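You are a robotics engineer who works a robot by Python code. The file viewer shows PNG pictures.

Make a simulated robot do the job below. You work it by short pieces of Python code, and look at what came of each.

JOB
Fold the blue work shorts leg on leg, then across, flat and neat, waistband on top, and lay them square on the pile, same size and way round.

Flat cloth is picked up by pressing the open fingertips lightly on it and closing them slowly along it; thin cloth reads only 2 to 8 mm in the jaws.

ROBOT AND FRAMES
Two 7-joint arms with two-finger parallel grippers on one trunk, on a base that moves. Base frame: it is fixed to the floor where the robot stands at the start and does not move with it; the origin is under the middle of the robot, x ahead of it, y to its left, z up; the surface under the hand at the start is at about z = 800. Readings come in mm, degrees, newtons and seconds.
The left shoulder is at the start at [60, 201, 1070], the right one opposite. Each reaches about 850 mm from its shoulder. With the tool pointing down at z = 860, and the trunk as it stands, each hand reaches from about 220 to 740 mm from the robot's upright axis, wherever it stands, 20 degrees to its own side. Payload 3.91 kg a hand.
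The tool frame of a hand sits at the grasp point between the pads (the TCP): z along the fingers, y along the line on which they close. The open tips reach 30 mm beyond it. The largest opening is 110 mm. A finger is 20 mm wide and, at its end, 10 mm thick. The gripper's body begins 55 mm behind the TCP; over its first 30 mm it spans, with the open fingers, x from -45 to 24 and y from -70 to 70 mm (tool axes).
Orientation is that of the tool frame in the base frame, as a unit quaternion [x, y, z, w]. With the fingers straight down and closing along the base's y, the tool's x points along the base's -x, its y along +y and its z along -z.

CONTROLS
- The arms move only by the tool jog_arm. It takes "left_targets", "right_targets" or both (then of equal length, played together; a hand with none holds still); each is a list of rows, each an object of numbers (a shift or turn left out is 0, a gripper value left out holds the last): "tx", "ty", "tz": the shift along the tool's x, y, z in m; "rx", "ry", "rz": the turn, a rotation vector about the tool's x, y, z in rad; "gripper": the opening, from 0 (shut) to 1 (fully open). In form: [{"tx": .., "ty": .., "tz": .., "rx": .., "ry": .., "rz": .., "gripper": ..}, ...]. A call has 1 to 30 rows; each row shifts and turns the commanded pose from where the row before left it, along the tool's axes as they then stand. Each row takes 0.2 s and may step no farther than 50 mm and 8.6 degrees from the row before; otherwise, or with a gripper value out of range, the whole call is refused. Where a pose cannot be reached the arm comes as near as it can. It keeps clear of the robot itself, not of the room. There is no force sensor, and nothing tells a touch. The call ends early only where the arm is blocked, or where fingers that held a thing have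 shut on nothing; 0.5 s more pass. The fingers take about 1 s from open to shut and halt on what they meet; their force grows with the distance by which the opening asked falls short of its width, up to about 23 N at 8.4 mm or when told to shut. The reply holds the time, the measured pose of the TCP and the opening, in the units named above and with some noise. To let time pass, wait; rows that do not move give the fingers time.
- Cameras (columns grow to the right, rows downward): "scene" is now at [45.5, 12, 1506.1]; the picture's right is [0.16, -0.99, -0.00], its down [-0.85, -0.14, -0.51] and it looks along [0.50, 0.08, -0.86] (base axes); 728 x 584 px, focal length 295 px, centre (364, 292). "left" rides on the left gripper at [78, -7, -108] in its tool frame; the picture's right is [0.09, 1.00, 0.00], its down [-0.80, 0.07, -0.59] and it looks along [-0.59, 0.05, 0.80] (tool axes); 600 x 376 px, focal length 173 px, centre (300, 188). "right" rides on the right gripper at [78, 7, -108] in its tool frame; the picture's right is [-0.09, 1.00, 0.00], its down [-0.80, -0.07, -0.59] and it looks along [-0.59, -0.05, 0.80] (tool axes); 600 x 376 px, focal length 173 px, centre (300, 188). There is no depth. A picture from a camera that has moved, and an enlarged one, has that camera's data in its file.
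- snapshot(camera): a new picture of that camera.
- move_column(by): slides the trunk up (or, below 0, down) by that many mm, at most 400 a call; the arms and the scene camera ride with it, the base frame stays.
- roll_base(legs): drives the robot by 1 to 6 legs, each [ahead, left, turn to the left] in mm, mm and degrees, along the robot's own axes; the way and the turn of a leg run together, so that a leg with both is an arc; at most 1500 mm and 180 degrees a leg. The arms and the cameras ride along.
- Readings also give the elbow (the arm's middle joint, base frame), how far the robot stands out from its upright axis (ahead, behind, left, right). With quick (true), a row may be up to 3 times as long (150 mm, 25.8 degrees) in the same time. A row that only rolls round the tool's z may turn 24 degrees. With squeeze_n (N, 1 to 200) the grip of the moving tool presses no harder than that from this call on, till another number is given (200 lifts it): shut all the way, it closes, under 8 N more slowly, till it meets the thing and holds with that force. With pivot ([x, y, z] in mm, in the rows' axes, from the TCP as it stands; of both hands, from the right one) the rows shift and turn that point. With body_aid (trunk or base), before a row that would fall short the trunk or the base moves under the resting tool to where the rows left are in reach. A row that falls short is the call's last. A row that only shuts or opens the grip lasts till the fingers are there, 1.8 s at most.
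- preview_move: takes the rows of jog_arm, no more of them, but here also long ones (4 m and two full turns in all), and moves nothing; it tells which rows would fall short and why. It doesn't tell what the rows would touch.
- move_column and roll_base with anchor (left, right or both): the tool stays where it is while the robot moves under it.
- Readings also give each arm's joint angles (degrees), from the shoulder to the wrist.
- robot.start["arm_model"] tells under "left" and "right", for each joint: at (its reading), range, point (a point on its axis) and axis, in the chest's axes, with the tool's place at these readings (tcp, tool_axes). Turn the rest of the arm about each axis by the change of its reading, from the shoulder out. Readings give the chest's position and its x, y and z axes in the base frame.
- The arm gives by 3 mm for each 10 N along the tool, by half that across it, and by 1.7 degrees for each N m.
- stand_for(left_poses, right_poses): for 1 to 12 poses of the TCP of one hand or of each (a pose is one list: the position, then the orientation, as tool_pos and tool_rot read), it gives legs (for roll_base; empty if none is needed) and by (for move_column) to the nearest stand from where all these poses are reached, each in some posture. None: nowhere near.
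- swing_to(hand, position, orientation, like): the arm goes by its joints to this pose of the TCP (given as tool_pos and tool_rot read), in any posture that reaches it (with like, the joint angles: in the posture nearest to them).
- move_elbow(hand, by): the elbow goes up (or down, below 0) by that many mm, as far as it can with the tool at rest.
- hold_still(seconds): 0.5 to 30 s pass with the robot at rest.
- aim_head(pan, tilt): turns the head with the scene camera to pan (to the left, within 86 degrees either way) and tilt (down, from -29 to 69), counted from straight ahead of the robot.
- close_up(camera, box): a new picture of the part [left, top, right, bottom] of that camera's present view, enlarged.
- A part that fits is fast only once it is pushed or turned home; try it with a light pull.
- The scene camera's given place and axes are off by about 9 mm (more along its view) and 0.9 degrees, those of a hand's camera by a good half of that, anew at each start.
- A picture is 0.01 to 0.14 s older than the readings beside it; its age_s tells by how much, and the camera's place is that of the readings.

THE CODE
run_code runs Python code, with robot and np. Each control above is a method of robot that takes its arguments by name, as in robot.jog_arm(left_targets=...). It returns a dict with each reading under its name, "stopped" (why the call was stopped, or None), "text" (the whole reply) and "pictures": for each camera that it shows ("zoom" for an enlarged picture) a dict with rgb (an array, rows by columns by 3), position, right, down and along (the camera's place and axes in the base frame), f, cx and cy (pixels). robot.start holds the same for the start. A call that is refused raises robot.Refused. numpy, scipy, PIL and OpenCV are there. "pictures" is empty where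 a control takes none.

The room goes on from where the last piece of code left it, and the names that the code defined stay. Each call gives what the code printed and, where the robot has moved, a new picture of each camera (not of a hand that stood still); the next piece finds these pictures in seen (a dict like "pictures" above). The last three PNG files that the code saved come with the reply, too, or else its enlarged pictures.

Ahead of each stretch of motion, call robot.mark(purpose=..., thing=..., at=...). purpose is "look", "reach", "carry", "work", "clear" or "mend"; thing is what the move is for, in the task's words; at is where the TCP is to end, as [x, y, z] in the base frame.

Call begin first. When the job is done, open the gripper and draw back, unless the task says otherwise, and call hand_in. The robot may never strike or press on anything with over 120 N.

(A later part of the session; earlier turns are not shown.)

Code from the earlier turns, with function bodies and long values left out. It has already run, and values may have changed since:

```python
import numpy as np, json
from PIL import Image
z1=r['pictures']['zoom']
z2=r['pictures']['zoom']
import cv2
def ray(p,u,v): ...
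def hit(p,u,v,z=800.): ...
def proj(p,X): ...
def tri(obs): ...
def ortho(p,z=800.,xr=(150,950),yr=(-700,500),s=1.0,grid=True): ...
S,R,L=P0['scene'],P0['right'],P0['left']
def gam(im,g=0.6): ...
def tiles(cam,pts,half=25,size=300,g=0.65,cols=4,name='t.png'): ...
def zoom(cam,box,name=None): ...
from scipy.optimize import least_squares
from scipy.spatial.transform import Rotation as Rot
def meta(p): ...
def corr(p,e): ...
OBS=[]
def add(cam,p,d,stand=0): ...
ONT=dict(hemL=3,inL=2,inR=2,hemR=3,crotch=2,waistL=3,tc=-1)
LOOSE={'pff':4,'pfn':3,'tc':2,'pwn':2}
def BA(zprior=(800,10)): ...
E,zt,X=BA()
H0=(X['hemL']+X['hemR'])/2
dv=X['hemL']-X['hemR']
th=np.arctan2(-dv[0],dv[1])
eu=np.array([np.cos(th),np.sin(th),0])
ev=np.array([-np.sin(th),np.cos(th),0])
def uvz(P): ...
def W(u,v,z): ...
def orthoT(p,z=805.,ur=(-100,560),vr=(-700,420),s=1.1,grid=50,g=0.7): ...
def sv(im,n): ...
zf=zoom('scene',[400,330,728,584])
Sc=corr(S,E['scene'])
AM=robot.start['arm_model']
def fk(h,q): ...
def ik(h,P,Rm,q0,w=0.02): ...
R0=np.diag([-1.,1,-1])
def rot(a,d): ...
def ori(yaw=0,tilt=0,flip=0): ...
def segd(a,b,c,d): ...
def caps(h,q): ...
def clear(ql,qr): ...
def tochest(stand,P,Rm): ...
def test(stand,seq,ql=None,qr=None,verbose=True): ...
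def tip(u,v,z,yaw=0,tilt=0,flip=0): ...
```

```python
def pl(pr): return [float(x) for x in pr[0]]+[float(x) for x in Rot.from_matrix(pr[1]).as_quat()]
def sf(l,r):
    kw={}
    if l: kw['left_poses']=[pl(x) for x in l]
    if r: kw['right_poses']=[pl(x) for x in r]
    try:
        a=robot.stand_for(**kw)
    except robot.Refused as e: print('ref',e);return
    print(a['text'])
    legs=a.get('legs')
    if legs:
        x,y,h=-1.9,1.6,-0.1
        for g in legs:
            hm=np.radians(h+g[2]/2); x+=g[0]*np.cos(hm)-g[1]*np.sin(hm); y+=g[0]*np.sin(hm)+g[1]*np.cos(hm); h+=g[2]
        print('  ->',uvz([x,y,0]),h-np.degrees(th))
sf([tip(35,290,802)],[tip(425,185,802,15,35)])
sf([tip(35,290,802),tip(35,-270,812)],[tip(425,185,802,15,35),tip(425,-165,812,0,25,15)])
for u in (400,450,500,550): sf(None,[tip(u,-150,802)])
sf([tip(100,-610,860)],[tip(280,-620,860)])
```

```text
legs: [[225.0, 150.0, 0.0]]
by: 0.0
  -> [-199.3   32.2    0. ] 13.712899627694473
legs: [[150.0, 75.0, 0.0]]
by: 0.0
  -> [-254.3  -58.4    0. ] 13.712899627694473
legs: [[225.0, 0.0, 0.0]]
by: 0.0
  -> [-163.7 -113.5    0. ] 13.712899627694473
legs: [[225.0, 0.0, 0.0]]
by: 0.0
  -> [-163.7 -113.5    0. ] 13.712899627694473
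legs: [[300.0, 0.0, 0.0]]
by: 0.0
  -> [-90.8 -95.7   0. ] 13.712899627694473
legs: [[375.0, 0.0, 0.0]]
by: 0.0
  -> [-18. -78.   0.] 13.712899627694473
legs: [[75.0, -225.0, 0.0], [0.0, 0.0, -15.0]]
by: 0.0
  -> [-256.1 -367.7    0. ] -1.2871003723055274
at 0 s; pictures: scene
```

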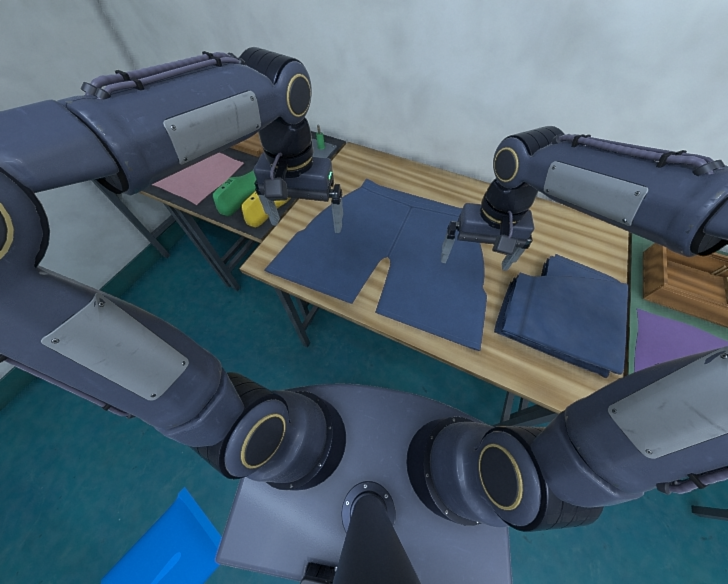

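```python
zch=corr(zoom('scene',[260,360,520,470]),E['scene']);sv(gam(zch['rgb']),'o3.png')
im=zch['rgb'].astype(int)
for c in range(130,640,50):
    col=im[:,c];m=(col[:,0]>col[:,1]-14)&(col[:,2]>col[:,0]+8)&(col[:,2]>80)
    r=[i for i in range(60,500) if m[i:i+12].all()]
    if r:
        P=hit(zch,c,r[0],880);print(c,r[0],P,'extent',P[0]*np.cos(np.radians(17))-P[1]*np.sin(np.radians(17)))
A=(-290,30,13.7,1070);B=(-305,-250,13.7,1070)
for tl in (20,25,30,35):
    print(tl);test(A,[(tip(40,290,802),tip(435,180,802,0,tl))])
ql,qr=test(A,[(tip(40,290,802),tip(435,180,802,0,30)),(tip(40,140,1030),tip(435,120,910,0,30))])
print('B')
ql,qr=test(B,[(tip(40,-140,1030),tip(435,-160,910,0,30)),(tip(40,-275,812,0,0,15),tip(435,-165,812,0,25,25))],ql,qr)
```

```text
130 281 [121.7 142.5 880. ] extent 74.73459702643049
180 207 [178.  118.9 880. ] extent 135.47266388486986
230 285 [130.3  71.4 880. ] extent 103.73157882973493
280 485 [ 17.8  16.6 880. ] extent 12.19945427437204
430 235 [187.1 -67.  880. ] extent 198.52775760631738
480 250 [ 182.3 -103.7  880. ] extent 204.6376645213534
530 267 [ 176.1 -139.8  880. ] extent 209.32373468499367
580 346 [ 129.5 -174.4  880. ] extent 174.8025377027173
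20
 L[-10  42  -9 120 -37  24  24] e0 R[-15  89   1  24 -34  58  42] e0 clear 167
25
 L[-10  42  -9 120 -37  24  24] e0 R[-17  85  -3  35 -37  49  49] e0 clear 162
30
 L[-10  42  -9 120 -37  24  24] e0 R[-19  82  -8  42 -41  41  56] e0 clear 152
35
 L[-10  42  -9 120 -37  24  24] e0 R[-23  81 -14  48 -44  34  64] e0 clear 138
 L[-10  42  -9 120 -37  24  24] e0 R[-19  82  -8  42 -41  41  56] e0 clear 152
 L[-32  21   8 107 -20  67  36] e0 R[-18  64  -6  56 -40  44  51] e0 clear 63
B
 L[-32  23   7 104 -20  67  35] e0 R[-17  67  -5  51 -39  46  48] e0 clear 55
 L[-54  66  -2  93 -28  51  62] e0 R[  4  71  13  58 -32  24  37] e0 clear 7
at 0 s; pictures: o3.png
```

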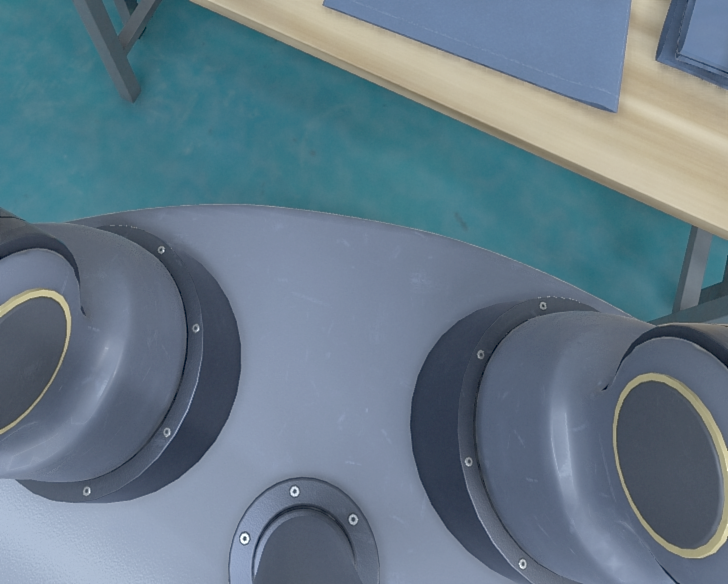

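```python
LAST=robot.start
def cur(h,st=None):
    st=st or LAST
    return np.array(st[h+'_tool_pos'],float),Rot.from_quat(st[h+'_tool_rot']).as_matrix()
def mkrows(start,poses,grips=None):
    p,Rm=start;rows=[]
    for i,(P,Q) in enumerate(poses):
        t=Rm.T@(P-p)/1000;r=Rot.from_matrix(Rm.T@Q).as_rotvec()
        row=dict(tx=float(t[0]),ty=float(t[1]),tz=float(t[2]),rx=float(r[0]),ry=float(r[1]),rz=float(r[2]))
        if grips is not None and grips[i] is not None: row['gripper']=float(np.clip(grips[i]/110.,0,1))
        rows.append(row);p,Rm=P,Q
    return rows
def emu(stand,pr):
    P,Q=tochest(stand,*pr);C=np.array(LAST['chest axes']).T
    return C@P+np.array(LAST['chest position']),C@Q
def prev(seq):
    l=[emu(s,a) for s,a,b in seq];r=[emu(s,b) for s,a,b in seq]
    try:
        a=robot.preview_move(left_targets=mkrows(cur('left'),l),right_targets=mkrows(cur('right'),r));print(a['text']);return a
    except robot.Refused as e: print('ref',e)
A=(-290,10,13.7,1070)
for vb in (-230,-260,-300):
  for fl in (0,15):
    B=(-303,vb,13.7,1070);print(vb,fl)
    a=prev([(A,tip(40,290,900),tip(435,180,900,0,33)),(A,tip(40,290,802),tip(435,180,802,0,33)),(A,tip(40,135,1030),tip(435,115,910,0,33)),(B,tip(40,-265,812,0,0,fl),tip(435,-160,812,0,30,25))])
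print(a.keys())
```

```text
-230 0
every row is in reach
-230 15
every row is in reach
-260 0
every row is in reach
-260 15
every row is in reach
-300 0
every row is in reach
-300 15
every row is in reach
dict_keys(['stopped', 'text', 'every row is in reach', 'pictures'])
at 0 s; pictures: scene
```

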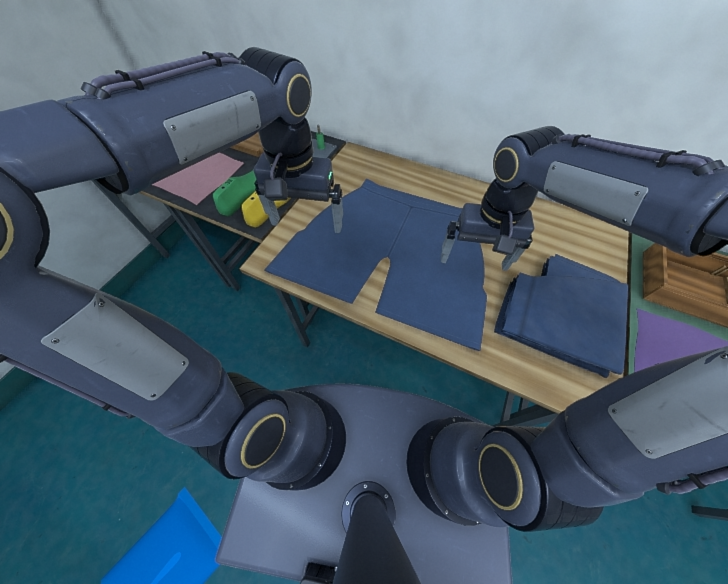

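```python
print('colliding test');prev([(A,tip(200,0,900),tip(200,-20,900))])
for st in [(-295,-100,20,1070),(-305,-150,28,1070),(-310,-200,35,1070),(-290,0,13.7,1070)]:
    print(st)
    prev([(st,tip(40,290,900),tip(435,180,900,20,40)),(st,tip(40,290,802),tip(435,180,802,20,40)),(st,tip(40,0,1050),tip(435,0,950,10,35)),(st,tip(40,-265,812,0,0,0),tip(435,-160,812,0,30,25))])
```

```text
colliding test
left hand would fall short: row 1 (row 1: the arm would meet the other arm; short by 72.0 mm and 3.0 degrees; no clear posture reaches the last pose from here; it does with the base -71.0 mm ahead and -71.0 to the left; it does with the tool turned by [-15.0, 4.0, 0.0] degrees about the base axes; with body_aid the robot looks for a place from which the rows are in reach)
right hand would fall short: row 1 (row 1: the arm would meet the other arm; short by 11.0 mm and 1.0 degrees; another posture of the arm reaches the last pose; with body_aid the robot looks for a place from which the rows are in reach)
(-295, -100, 20, 1070)
every row is in reach
(-305, -150, 28, 1070)
every row is in reach
(-310, -200, 35, 1070)
every row is in reach
(-290, 0, 13.7, 1070)
every row is in reach
at 0 s; pictures: scene
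```

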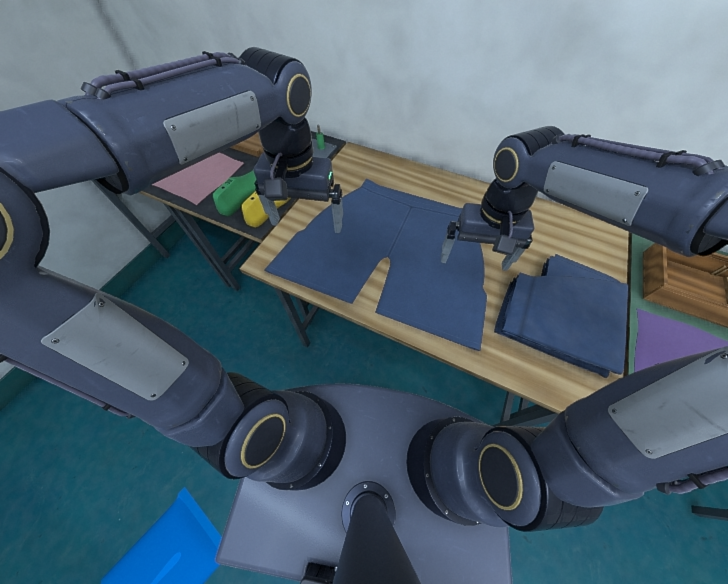

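```python
def foldseq(st,yaw,tl,fl,fr):
    s=[(st,tip(40,290,900),tip(435,180,900,yaw,tl)),(st,tip(40,290,802),tip(435,180,802,yaw,tl))]
    for a in np.linspace(0,180,9)[1:]:
        k=a/180;c,sn=np.cos(np.radians(a)),np.sin(np.radians(a))
        s.append((st,tip(40,270*c,810+245*sn,0,0,fl*k),tip(435,160*c,810+145*sn,yaw*(1-k),tl,fr*k)))
    return s
for st in [(-291,0,13.7,1070),(-293,-50,13.7,1070),(-303,-60,22,1070),(-305,-110,22,1070)]:
    for yaw,tl,fl,fr in [(0,30,0,25),(0,30,20,30),(0,35,30,35),(10,35,20,30)]:
        print(st,yaw,tl,fl,fr,end=' : ')
        seq=foldseq(st,yaw,tl,fl,fr)
        l=[emu(s,a) for s,a,b in seq];r=[emu(s,b) for s,a,b in seq]
        print(robot.preview_move(left_targets=mkrows(cur('left'),l),right_targets=mkrows(cur('right'),r))['text'][:170].replace('\n',' | '))
```

```text
(-291, 0, 13.7, 1070) 0 30 0 25 : left hand would fall short: row 8, 9, 10 (row 8: the arm would meet the other arm; short by 48.0 mm and 0.0 degrees; another posture of the arm reaches the last pose; wit
(-291, 0, 13.7, 1070) 0 30 20 30 : left hand would fall short: row 8, 9, 10 (row 8: the arm would meet the other arm; short by 94.0 mm and 3.0 degrees; another posture of the arm reaches the last pose; wit
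(-291, 0, 13.7, 1070) 0 35 30 35 : left hand would fall short: row 7, 8, 9, 10 (row 7: the arm would meet the other arm; short by 24.0 mm and 1.0 degrees; no clear posture reaches the last pose from here; 
(-291, 0, 13.7, 1070) 10 35 20 30 : left hand would fall short: row 8, 9, 10 (row 8: the arm would meet the other arm; short by 88.0 mm and 2.0 degrees; another posture of the arm reaches the last pose; wit
(-293, -50, 13.7, 1070) 0 30 0 25 : left hand would fall short: row 9 (row 9: the arm would meet the other arm; short by 82.0 mm and 0.0 degrees; another posture of the arm reaches the last pose; with body_
(-293, -50, 13.7, 1070) 0 30 20 30 : left hand would fall short: row 8, 9, 10 (row 8: the arm would meet the other arm; short by 56.0 mm and 2.0 degrees; another posture of the arm reaches the last pose; wit
(-293, -50, 13.7, 1070) 0 35 30 35 : left hand would fall short: row 8, 9, 10 (row 8: the arm would meet the other arm; short by 97.0 mm and 3.0 degrees; another posture of the arm reaches the last pose; wit
(-293, -50, 13.7, 1070) 10 35 20 30 : left hand would fall short: row 8, 9, 10 (row 8: the arm would meet the other arm; short by 56.0 mm and 2.0 degrees; another posture of the arm reaches the last pose; wit
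(-303, -60, 22, 1070) 0 30 0 25 : left hand would fall short: row 8, 9, 10 (row 8: the arm would meet the other arm; short by 9.0 mm and 0.0 degrees; another posture of the arm reaches the last pose; with
(-303, -60, 22, 1070) 0 30 20 30 : left hand would fall short: row 8, 9, 10 (row 8: the arm would meet the other arm; short by 65.0 mm and 2.0 degrees; another posture of the arm reaches the last pose; wit
(-303, -60, 22, 1070) 0 35 30 35 : left hand would fall short: row 8, 9, 10 (row 8: the arm would meet the other arm; short by 107.0 mm and 3.0 degrees; no clear posture reaches the last pose from here; it
(-303, -60, 22, 1070) 10 35 20 30 : left hand would fall short: row 8, 9, 10 (row 8: the arm would meet the other arm; short by 63.0 mm and 2.0 degrees; another posture of the arm reaches the last pose; wit
(-305, -110, 22, 1070) 0 30 0 25 : right hand would fall short: row 1, 2, 3 (row 1: joint 4 at its end (1 is at the shoulder); short by 25.0 mm and 2.0 degrees; another posture of the arm reaches the last 
(-305, -110, 22, 1070) 0 30 20 30 : left hand would fall short: row 8, 9, 10 (row 8: the arm would meet the other arm; short by 28.0 mm and 1.0 degrees; another posture of the arm reaches the last pose; wit
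(-305, -110, 22, 1070) 0 35 30 35 : left hand would fall short: row 8, 9, 10 (row 8: the arm would meet the other arm; short by 83.0 mm and 2.0 degrees; another posture of the arm reaches the last pose; wit
(-305, -110, 22, 1070) 10 35 20 30 : left hand would fall short: row 8, 9, 10 (row 8: the arm would meet the other arm; short by 39.0 mm and 1.0 degrees; another posture of the arm reaches the last pose; wit
at 0 s; pictures: scene
```

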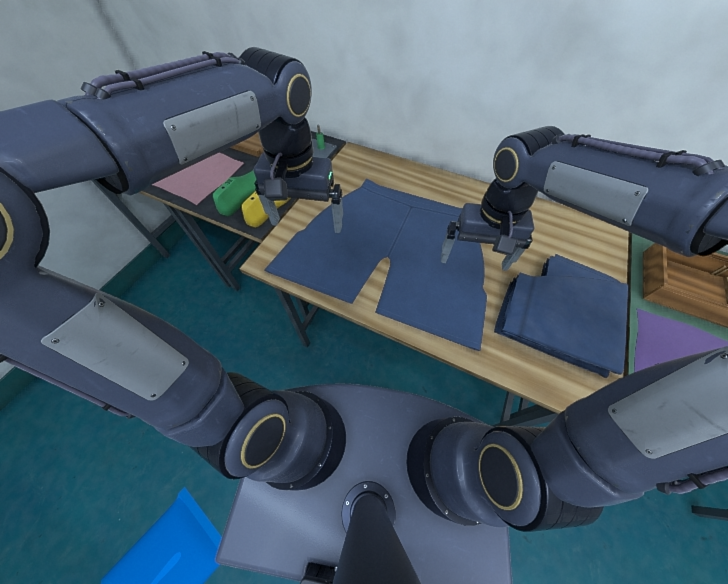

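```python
def fold2seq(va,vb,fl,fr,tl=32,ntl=0):
    A=(-290,va,13.7,1070);B=(-290+(vb-va)*0.056,vb,13.7,1070);d=(va-vb)/2
    s=[(A,tip(40,290,900),tip(435,180,900,0,tl)),(A,tip(40,290,802),tip(435,180,802,0,tl))]
    for k in (.33,.66,1): s.append((A,tip(40,290+(d-290)*k,802+220*k**.7,0,ntl*k),tip(435,180+(d-10-180)*k,802+105*k**.7,0,tl)))
    for k in (.2,.4,.6,.8,1): s.append((B,tip(40,-d+(d-275)*k,812+210*(1-k)**.7,0,ntl,fl*k),tip(435,-d-10+(d+10-165)*k,812+95*(1-k)**.7,0,tl,fr*k)))
    s.append((B,tip(40,-320,825,0,ntl,fl),tip(435,-215,825,0,tl,fr)))
    return s
for va,vb in [(0,-220),(0,-260),(-20,-280)]:
    for fl,fr,ntl in [(0,25,0),(15,30,0),(30,30,0),(15,30,15),(30,30,15)]:
        seq=fold2seq(va,vb,fl,fr,ntl=ntl)
        l=[emu(s,a) for s,a,b in seq];r=[emu(s,b) for s,a,b in seq]
        print(va,vb,fl,fr,ntl,robot.preview_move(left_targets=mkrows(cur('left'),l),right_targets=mkrows(cur('right'),r))['text'][:150].replace('\n',' | '))
```

```text
0 -220 0 25 0 every row is in reach
0 -220 15 30 0 every row is in reach
0 -220 30 30 0 every row is in reach
0 -220 15 30 15 every row is in reach
0 -220 30 30 15 left hand would fall short: row 9, 10, 11 (row 9: the arm would meet the other arm; short by 23.0 mm and 3.0 degrees; another posture of the arm reach
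0 -260 0 25 0 every row is in reach
0 -260 15 30 0 every row is in reach
0 -260 30 30 0 every row is in reach
0 -260 15 30 15 every row is in reach
0 -260 30 30 15 every row is in reach
-20 -280 0 25 0 every row is in reach
-20 -280 15 30 0 every row is in reach
-20 -280 30 30 0 every row is in reach
-20 -280 15 30 15 every row is in reach
-20 -280 30 30 15 every row is in reach
at 0 s; pictures: scene
```

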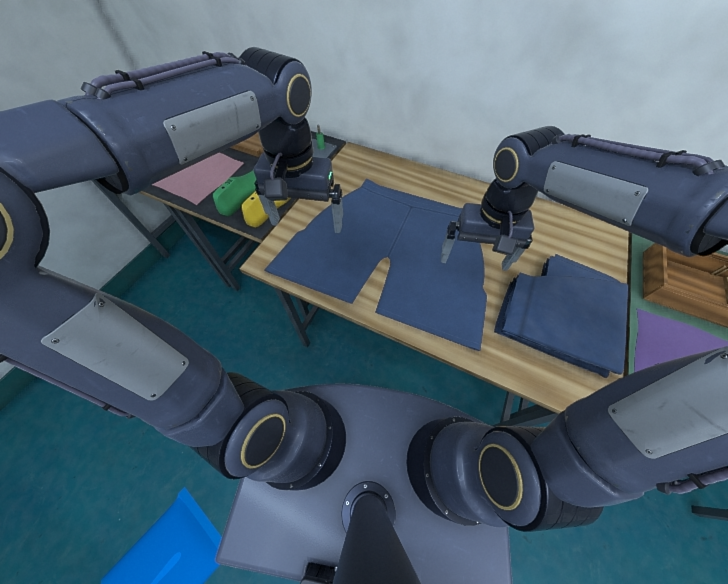

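```python
def leg_to(u,v,hd=None):
    x,y,h=LAST['robot x, y, heading'];d=W(u,v,0)[:2]-np.array([x,y]);c,s=np.cos(np.radians(h)),np.sin(np.radians(h))
    return [float(c*d[0]+s*d[1]),float(-s*d[0]+c*d[1]),0.0 if hd is None else float(hd+np.degrees(th)-h)]
def tipuv(h,st=None):
    p,Rm=cur(h,st);return uvz(p+Rm[:,2]*30)
def rep(a):
    global LAST
    LAST=a
    print('t',a['clock'],'stopped',a['stopped'])
    for h in('left','right'): print(h,'tip',tipuv(h),'open',a[h+'_opening'],'q',a[h+'_joint angles'])
    x,y,hd=a['robot x, y, heading'];print('base',uvz([x,y,0])[:2],round(hd-np.degrees(th),1),'chest z',a['chest position'][2])
robot.mark(purpose='reach',thing='blue work shorts',at=[float(x) for x in tip(40,290,802)[0]])
g=leg_to(-290,0);print(g)
a=robot.roll_base(legs=[g]);rep(a);print(a['text'])
```

```text
[129.21626763265115, 140.21193531616908, 0.0]
t 1.9 stopped None
left tip [  64.1  274.8 1101.7] open 110.0 q [-17.1, 10.4, 0.2, 95.8, -19.4, 80.6, 21.7]
right tip [ 157.4  -42.5 1033.2] open 110.0 q [-9.5, 18.7, 11.2, 100.9, -23.8, 69.7, 30.3]
base [-282.6   -1.5] 14.0 chest z 1070.0
clock: 1.9
left_tool_pos: [537.1, 323.9, 1131.7]
left_tool_rot: [0.002, 1.0, 0.0, -0.002]
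left_opening: 110.0
left_joint angles: [-17.1, 10.4, 0.2, 95.8, -19.4, 80.6, 21.7]
left_elbow: [250.0, 438.0, 1389.0]
right_tool_pos: [551.9, -6.5, 1063.2]
right_tool_rot: [0.0, 1.0, 0.0, -0.001]
right_opening: 110.0
right_joint angles: [-9.5, 18.7, 11.2, 100.9, -23.8, 69.7, 30.3]
right_elbow: [297.0, -155.0, 1377.0]
trunk travel left (down, up): [-514.0, 76.0]
robot x, y, heading: [134.4, 138.4, 0.2]
stands out: [470.0, 290.0, 370.0, 360.0]
chest position: [132.8, 140.3, 1070.0]
chest axes: [[1.0, -0.0023, -0.0018], [0.0023, 1.0, -0.0003], [0.0018, 0.0003, 1.0]]
head pan, tilt: [9.2, 59.2]
at 2 s; pictures: scene, right, left
```

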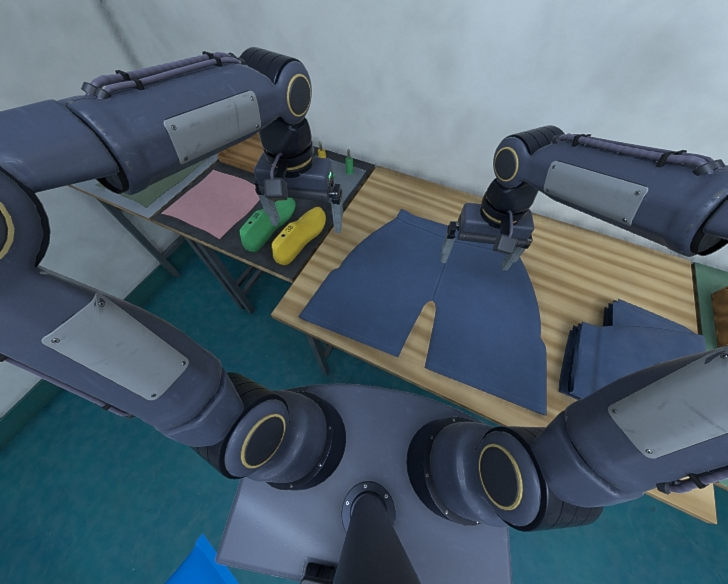

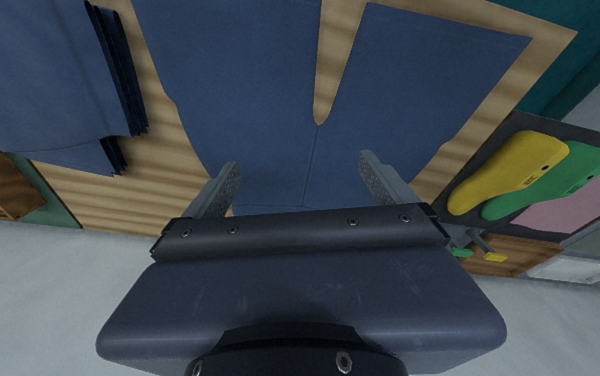

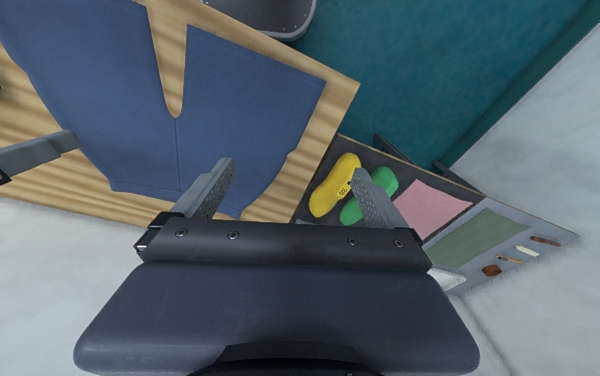

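```python
CUR=dict(seen);P1=dict(seen)
X['waistR']=W(488.2,-195.6,805.5)
def pred(cam,names):
    p=corr(CUR[cam],E[cam]);out=[]
    for n in names:
        uv=proj(p,X[n]);out.append((int(round(uv[0])),int(round(uv[1]))))
    print(cam,dict(zip(names,out)));return out
N1=['hemL','inL','inR','hemR','crotch','waistL','tc','pwf'];tiles('scene',pred('scene',N1),half=15,name='t1.png')
N2=['hemL','inL','crotch','tc','pwf','phf','pwn','waistR'];pp=pred('right',N2);tiles('right',[(max(u,3),max(v,3)) for u,v in pp],half=15,name='t2.png')
N3=['hemL','inL','inR','crotch','tc','waistR','waistL'];tiles('left',pred('left',N3),half=15,name='t3.png')
```

```text
scene {'hemL': (298, 317), 'inL': (399, 358), 'inR': (425, 368), 'hemR': (547, 416), 'crotch': (433, 301), 'waistL': (401, 208), 'tc': (272, 315), 'pwf': (583, 322)}
right {'hemL': (533, 37), 'inL': (366, 0), 'crotch': (318, 125), 'tc': (579, 30), 'pwf': (132, 137), 'phf': (113, 177), 'pwn': (81, -2), 'waistR': (233, 216)}
left {'hemL': (327, 81), 'inL': (185, 22), 'inR': (144, 5), 'crotch': (174, 117), 'tc': (360, 83), 'waistR': (114, 192), 'waistL': (240, 220)}
at 2 s; pictures: t1.png, t2.png, t3.png
```

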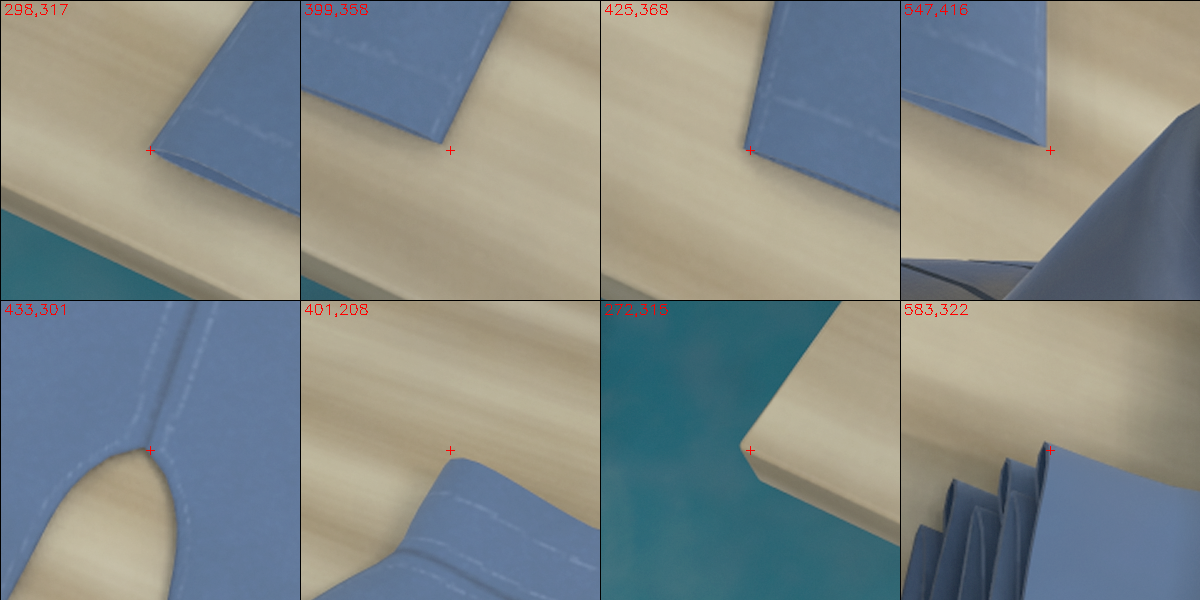

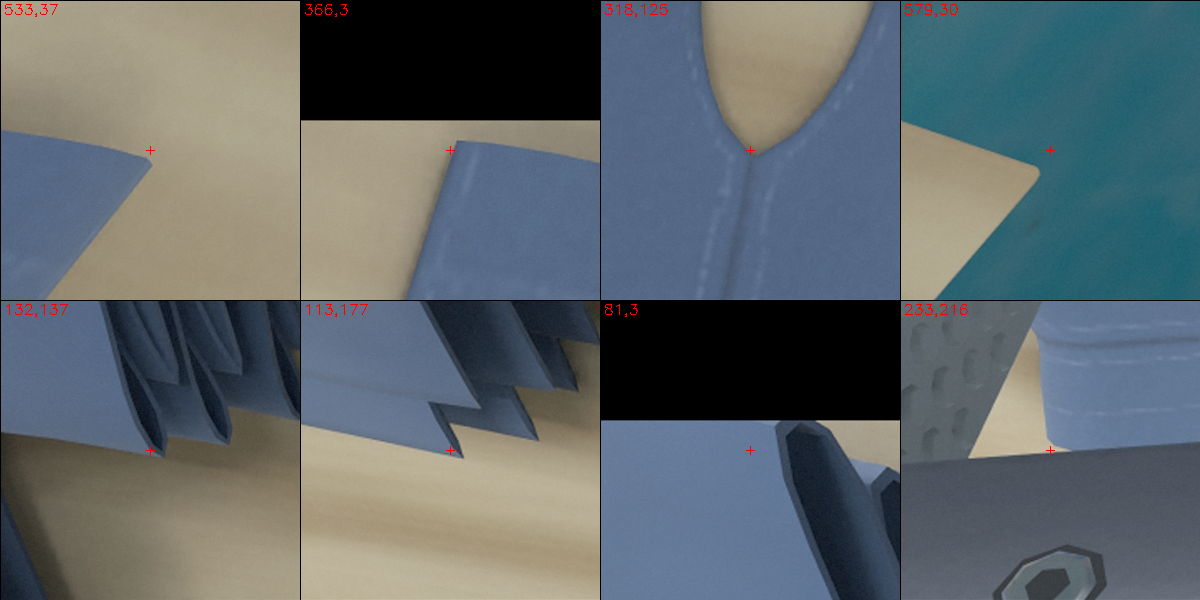

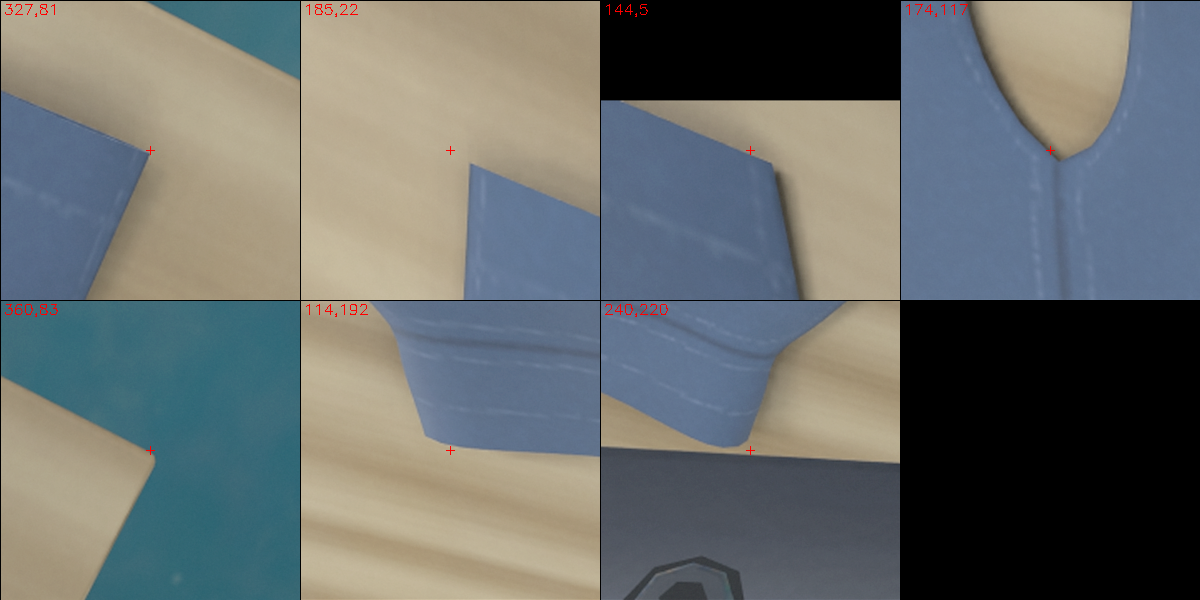

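```python
def T(c,t,half=15): k=half/150;return (c[0]+(t[0]-150)*k,c[1]+(t[1]-150)*k)
add('scene',P1['scene'],dict(hemL=T((298,317),(150,149)),inL=T((399,358),(141,144)),inR=T((425,368),(144,148)),hemR=T((547,416),(146,146)),crotch=T((433,301),(147,148)),waistL=T((401,208),(150,160)),tc=T((272,315),(139,146)),pwf=T((583,322),(146,142))))
add('right',P1['right'],dict(hemL=T((533,37),(152,163)),inL=T((366,3),(157,141)),crotch=T((318,125),(153,156)),tc=T((579,30),(141,172)),pwf=T((132,137),(164,157)),phf=T((113,177),(163,158)),waistR=T((233,216),(148,140))))
add('left',P1['left'],dict(hemL=T((327,81),(149,155)),inL=T((185,22),(170,163)),inR=T((144,5),(173,164)),crotch=T((174,117),(159,161)),tc=T((360,83),(157,158)),waistR=T((114,192),(126,136)),waistL=T((240,220),(146,142))))
ONT.pop('waistL');LOOSE.update(waistL=2,waistR=2)
E,zt,X=BA()
print({k:np.round(v,2).tolist() for k,v in E.items()})
for k,v in X.items(): print(k,uvz(v))
```

```text
cost 15.341124408963024 zt 797.0353676926935 +- 2.2851419962635253
{'scene': [-3.42, 1.58, -8.1, 0.1, 0.21, 0.2], 'left': [1.12, -2.19, 1.22, 0.31, 0.28, 0.12], 'right': [-1.66, 2.98, 1.76, -0.0, -0.18, 0.37]}
crotch [189.3   0.  798.8]
hemL [  1.2 317.9 801.7]
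hemR [   0.  -317.4  801.4]
inL [  0.5  34.5 798.3]
inR [  0.3 -33.2 798. ]
pff [ 318.9 -632.1  845.1]
pfn [  49.6 -613.5  842. ]
phf [ 365.6 -452.1  832.1]
pwf [ 254.6 -364.1  836.2]
pwn [  61.9 -348.6  838.3]
tc [-18.  390.8 795. ]
waistL [484.1 193.8 807.3]
waistR [ 482.3 -199.5  804.8]
at 2 s; pictures: none, as the robot has not moved
```

```python
from scipy.spatial.transform import Slerp
from scipy.interpolate import PchipInterpolator
CMD={h:cur(h) for h in('left','right')}
def path(start,way,n,ease=True,ts=None):
    # smooth path of the fingertip through the waypoints
    ps=[start]+list(way);ts=np.linspace(0,1,len(ps)) if ts is None else np.array(ts,float)
    tp=np.array([p+Q[:,2]*30 for p,Q in ps]);f=PchipInterpolator(ts,tp);sl=Slerp(ts,Rot.from_matrix([Q for p,Q in ps]))
    s=np.arange(1,n+1)/n
    if ease: s=0.4*s+0.6*(0.5-0.5*np.cos(np.pi*s))
    s=np.clip(s,0,1)
    return [(f(t)-Q[:,2]*30,Q) for t,Q in zip(s,sl(s).as_matrix())]
def build(l=None,r=None,n=10,gl=None,gr=None,ease=True,ts=None):
    kw={};end={}
    for h,w,g in(('left',l,gl),('right',r,gr)):
        if w is None: continue
        ps=path(CMD[h],w,n,ease,ts)
        if g is not None and np.isscalar(g): g=[g]*n
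        rows=mkrows(CMD[h],ps,g)
        mx=max(np.linalg.norm([x['tx'],x['ty'],x['tz']]) for x in rows)*1000;ma=max(np.degrees(np.linalg.norm([x['rx'],x['ry'],x['rz']])) for x in rows)
        assert mx<50 and ma<8.6,(h,mx,ma)
        kw[h+'_targets']=rows;end[h]=ps[-1]
    return kw,end
def go(*a,extra={},**k):
    kw,end=build(*a,**k)
    t=robot.preview_move(**kw)['text']
    if 'every row is in reach' not in t: print('NOT MOVED:',t);return None
    res=robot.jog_arm(**kw,**extra);CMD.update(end);rep(res)
    for h in end:
        p,Q=cur(h);print(h,'meas-cmd',uvz(p-CMD[h][0]+H0),'rot',np.degrees(Rot.from_matrix(Q@CMD[h][1].T).as_rotvec()))
    return res
def mark(purpose,thing,pose): robot.mark(purpose=purpose,thing=thing,at=[float(x) for x in pose[0]])
mark('reach','blue work shorts, left side edge',tip(40,290,797))
a=go([tip(40,292,850)],[tip(435,180,850,0,32)],n=14,gl=np.linspace(105,48,14),gr=np.linspace(105,48,14))
```

```text
t 5.7 stopped None
left tip [ 40.  291.8 850.1] open 48.0 q [-6.2, 31.0, -7.2, 120.5, -31.7, 32.5, 14.1]
right tip [434.7 179.8 851.3] open 48.0 q [-22.9, 79.3, -5.5, 41.8, -43.8, 46.0, 58.6]
base [-282.6   -1.5] 14.0 chest z 1070.1
left meas-cmd [-0.1 -0.2  0.1] rot [-0.  -0.1  0.4]
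right meas-cmd [-0.3 -0.2  1.3] rot [ 0.  -0.1 -0. ]
at 6 s; pictures: scene, right, left
```

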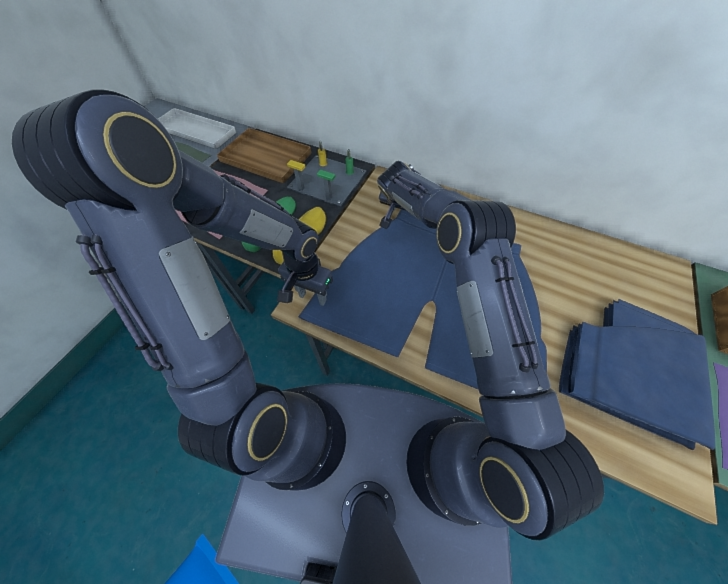

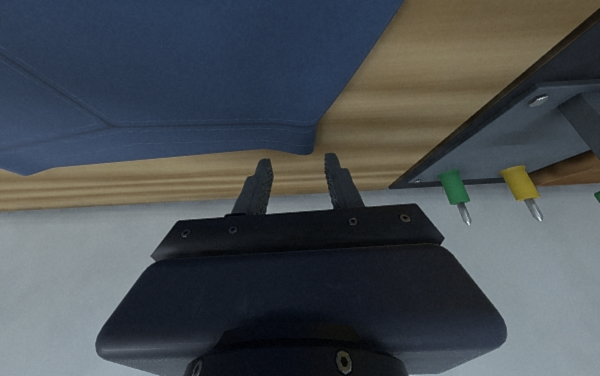

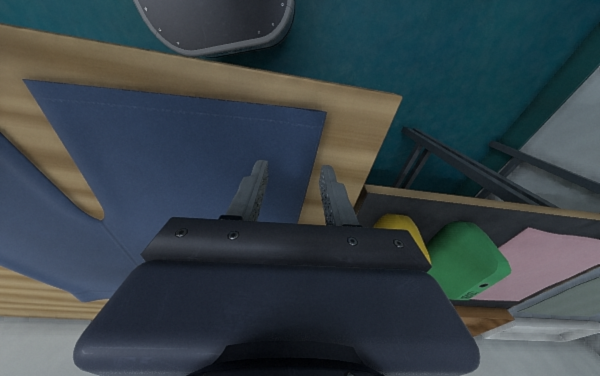

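```python
CUR=dict(seen);P2=dict(seen)
tiles('left',pred('left',['hemL','inL','crotch','tc']),half=15,name='t1.png')
tiles('right',pred('right',['waistL','waistR'])+[(265,162),(331,157)],half=15,name='t2.png')
tiles('scene',pred('scene',['pwn','pwf','pff','pfn','phf','hemL','inL','inR']),half=15,name='t3.png')
```

```text
left {'hemL': (328, 115), 'inL': (26, 82), 'crotch': (103, 221), 'tc': (403, 100)}
right {'waistL': (314, 150), 'waistR': (29, 174)}
scene {'pwn': (573, 392), 'pwf': (583, 321), 'pff': (704, 336), 'pfn': (714, 449), 'phf': (619, 298), 'hemL': (298, 317), 'inL': (398, 358), 'inR': (425, 368)}
at 6 s; pictures: t1.png, t2.png, t3.png
```

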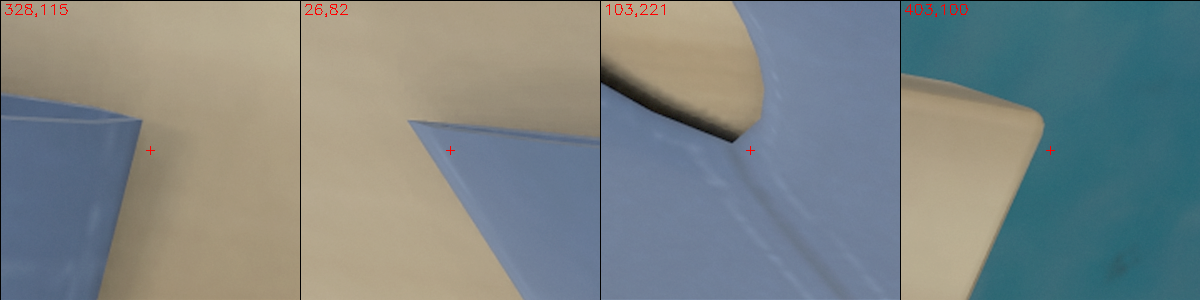

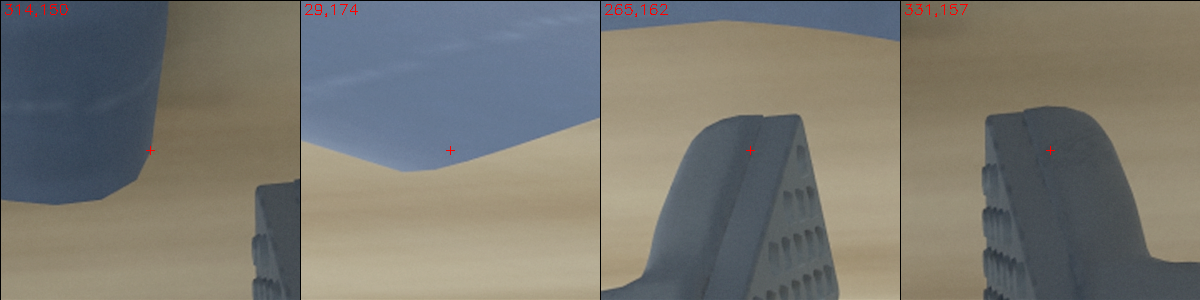

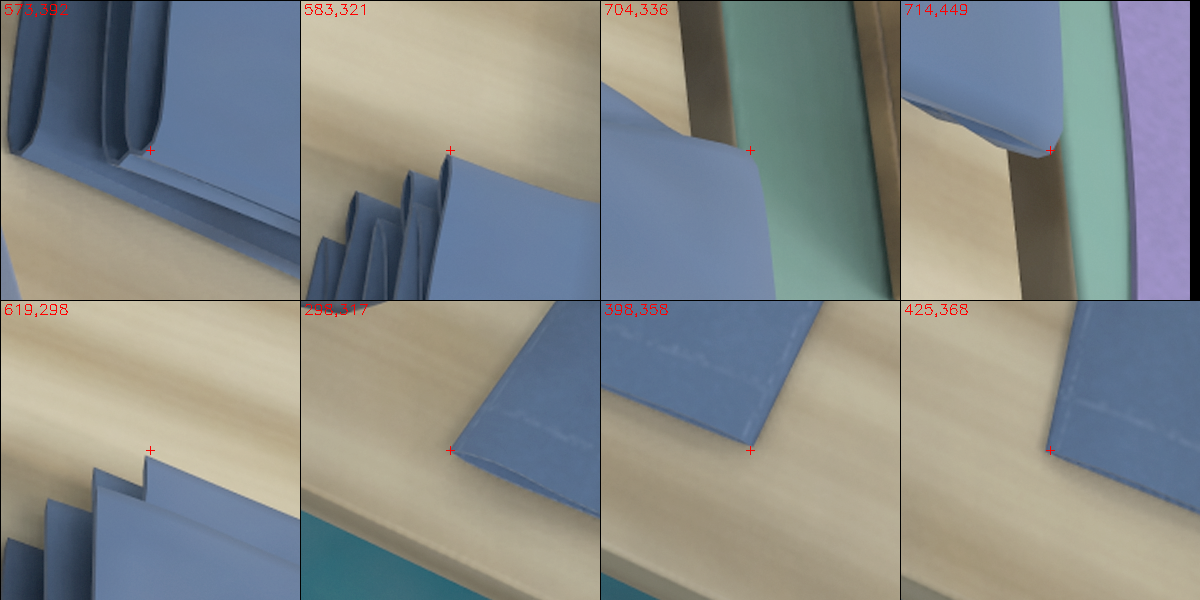

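```python
OBS=[(c,p,n,uv,0 if i<29 else 1) for i,(c,p,n,uv,s) in enumerate(OBS)]
add('left',P2['left'],dict(hemL=T((328,115),(143,121)),inL=T((26,82),(108,121)),crotch=T((103,221),(133,143)),tc=T((403,100),(145,120))),1)
add('right',P2['right'],dict(waistL=T((314,150),(140,175))),1)
add('scene',P2['scene'],dict(pwn=T((573,392),(145,148)),pff=T((704,336),(152,152)),pfn=T((714,449),(150,153)),phf=T((619,298),(146,156))),1)
def shift(p,d):
    Rz=rot('z',d[2]);c=np.array([130,0,0.]);q=dict(p)
    q['position']=Rz@(p['position']-c)+c+np.array([d[0],d[1],0])
    for k in('right','down','along'): q[k]=Rz@p[k]
    return q
def BA(zprior=(800,10),ref=1,sb=(4,4,.3)):
    names=sorted({o[2] for o in OBS});cams=['scene','left','right'];sts=sorted({o[4] for o in OBS}-{ref})
    X0=np.array([hit(*[(o[1],*o[3]) for o in OBS if o[2]==n][0],805) for n in names]);k=19+3*len(sts)
    def un(x):
        D=dict(zip(sts,x[19:k].reshape(-1,3)));D[ref]=np.zeros(3)
        return {c:x[6*i:6*i+6] for i,c in enumerate(cams)},x[18],D,dict(zip(names,x[k:].reshape(-1,3)))
    def f(x):
        E,zt,D,X=un(x);r=[]
        for c,p,n,uv,st in OBS: r+=list((proj(shift(corr(p,E[c]),D[st]),X[n])-uv)/(0.35*LOOSE.get(n,1)))
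        for c in cams:
            s=1 if c=='scene' else .55
            r+=list(E[c]/(s*np.array([4,4,7,.52,.52,.52])))
        for s in sts: r+=list(D[s]/np.array(sb))
        for n,h in ONT.items():
            if n in X: r.append((X[n][2]-zt-h)/1.0)
        r.append((zt-zprior[0])/zprior[1])
        return np.array(r)
    s=least_squares(f,np.r_[np.zeros(18),800,np.zeros(3*len(sts)),X0.ravel()])
    E,zt,D,X=un(s.x);cov=np.linalg.inv(s.jac.T@s.jac)
    print('cost',s.cost,'zt',zt,'+-',cov[18,18]**.5,{k:np.round(v,2).tolist() for k,v in D.items()})
    return E,zt,X
ONT.update(hemL=4.5,hemR=4.5)
E,zt,X=BA()
print({k:np.round(v,2).tolist() for k,v in E.items()})
for k,v in X.items(): print(k,uvz(v))
p,Q=cur('right');rc=corr(P2['right'],E['right'])
print('pad corners pred',proj(rc,p+Q@np.array([10,-24,30])),proj(rc,p+Q@np.array([10,24,30])),'seen',T((265,162),(201,115)),T((331,157),(86,115)))
sv(orthoT(corr(P2['left'],E['left']),z=zt+4,ur=(-50,200),vr=(150,400),s=3),'o1.png')
sv(orthoT(rc,z=zt+5,ur=(300,550),vr=(50,300),s=3),'o2.png')
```

```text
cost 14.969036600535054 zt 798.898919362919 +- 1.9917589689011794 {0: [0.61, -0.17, 0.01], 1: [0.0, 0.0, 0.0]}
{'scene': [-2.81, 1.9, -10.35, -0.03, -0.0, 0.12], 'left': [2.92, -1.24, -0.75, 0.74, 0.35, 0.05], 'right': [-0.3, 1.26, -0.92, 0.09, -0.03, 0.31]}
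crotch [185.2   1.5 800.3]
hemL [ -3.3 318.1 804.3]
hemR [  -3.  -315.6  804.4]
inL [ -3.4  35.2 800.6]
inR [ -3.4 -32.4 800.5]
pff [ 315.8 -628.3  846.4]
pfn [  47.5 -611.1  843.7]
phf [ 362.1 -449.   833.1]
pwf [ 251.2 -361.6  837.6]
pwn [  58.8 -346.5  840.7]
tc [-22.8 391.1 797.3]
waistL [473.7 194.2 813.8]
waistR [ 478.4 -197.2  805.2]
pad corners pred [272.5 157.1] [326.7 152.4] seen (270.1, 158.5) (324.6, 153.5)
at 6 s; pictures: o1.png, o2.png
```

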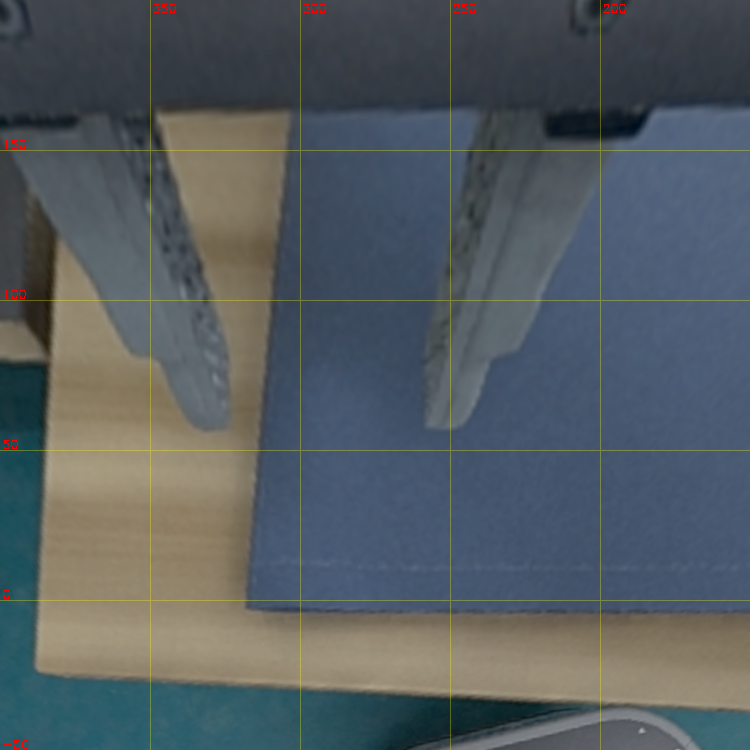

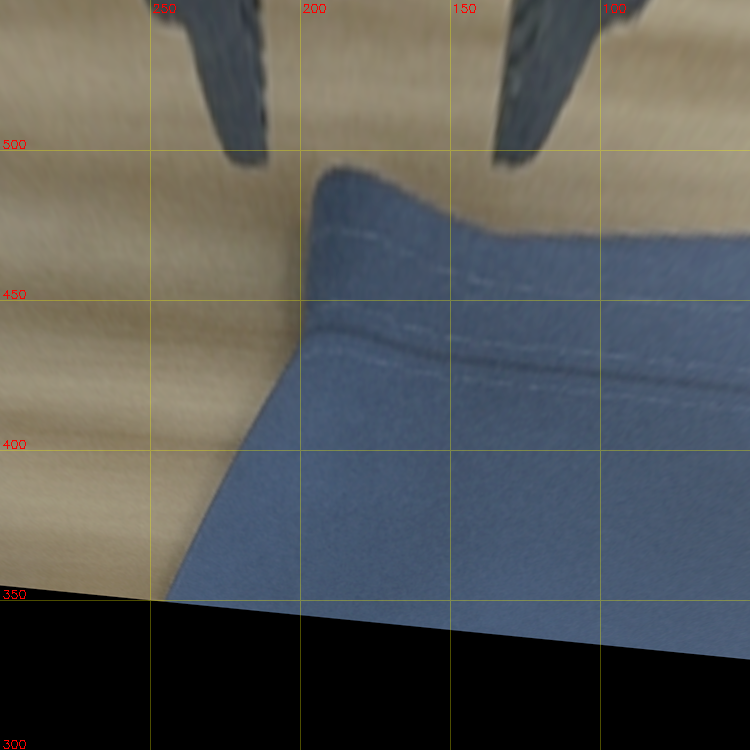

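```python
a=go([tip(40,293,801)],[tip(445,180,805,0,32)],n=6)
CUR=dict(seen)
zl=zoom('left',[220,100,380,200]);zr=zoom('right',[220,110,380,210])
```

```text
t 7.3 stopped None
left tip [ 39.6 292.5 802.3] open 48.0 q [-5.8, 39.3, -10.5, 120.2, -34.9, 23.8, 16.3]
right tip [444.3 179.5 808.4] open 48.0 q [-21.0, 85.7, -6.0, 36.1, -43.7, 44.4, 58.1]
base [-282.6   -1.5] 14.0 chest z 1070.3
left meas-cmd [-0.5 -0.5  1.3] rot [-0.1 -0.2 -0.1]
right meas-cmd [-0.7 -0.5  3.4] rot [ 0.  -0.1 -0. ]
at 7 s; pictures: scene, right, left, 146_zoom.png, 147_zoom.png
```

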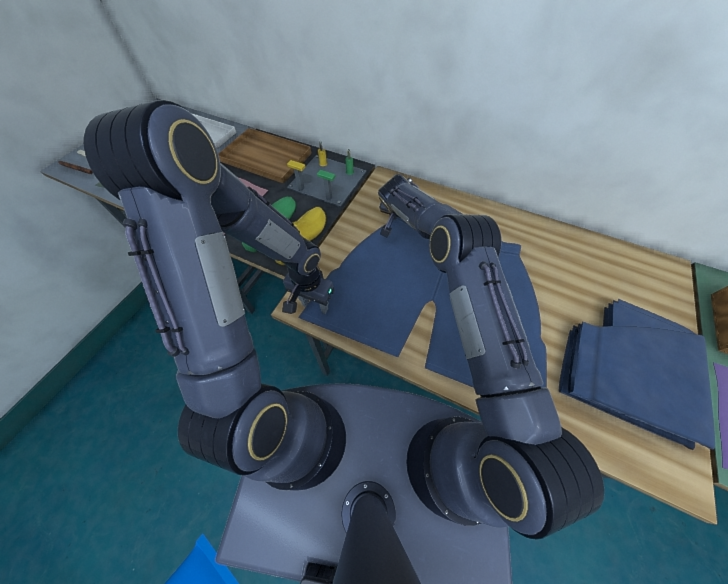

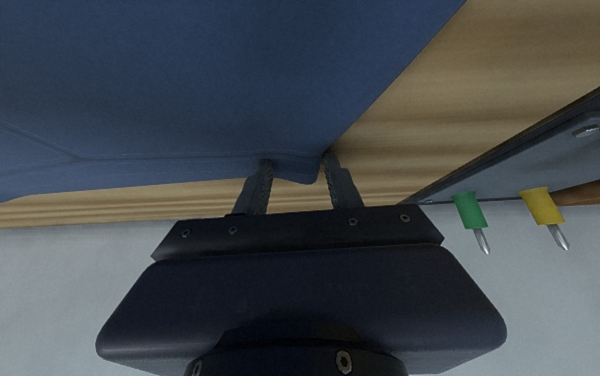

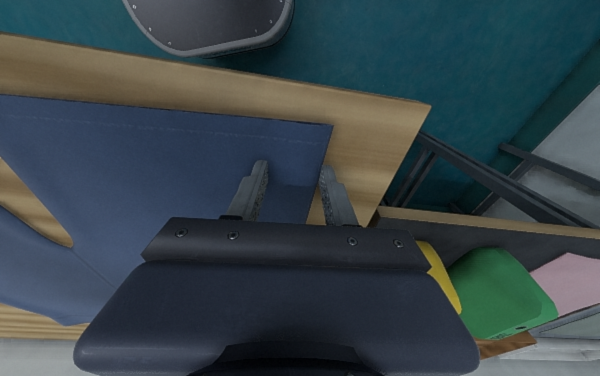

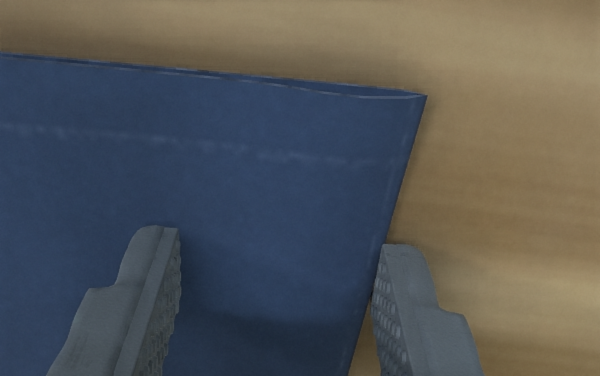

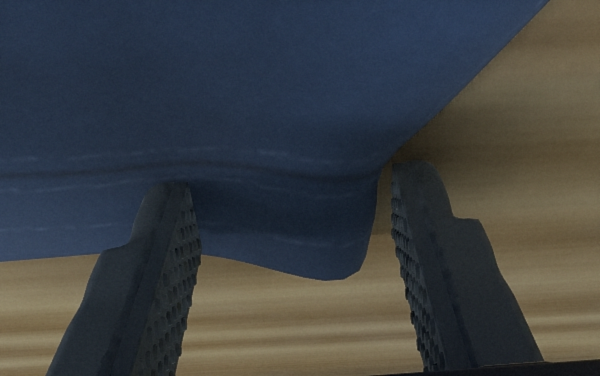

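```python
a=go([tip(40,293,799.3)],[tip(445,180,803.8,0,32)],n=1)
```

```text
t 8.0 stopped None
left tip [ 39.6 292.4 802.2] open 48.0 q [-5.5, 39.4, -10.3, 120.1, -34.8, 23.8, 16.1]
right tip [444.4 179.7 808. ] open 48.0 q [-21.0, 85.9, -6.1, 35.7, -43.7, 44.7, 58.0]
base [-282.6   -1.5] 14.0 chest z 1070.2
left meas-cmd [-0.5 -0.5  2.9] rot [-0.2 -0.1 -0.1]
right meas-cmd [-0.7 -0.2  4.2] rot [-0.2 -0.1 -0.2]
at 8 s; pictures: scene
```

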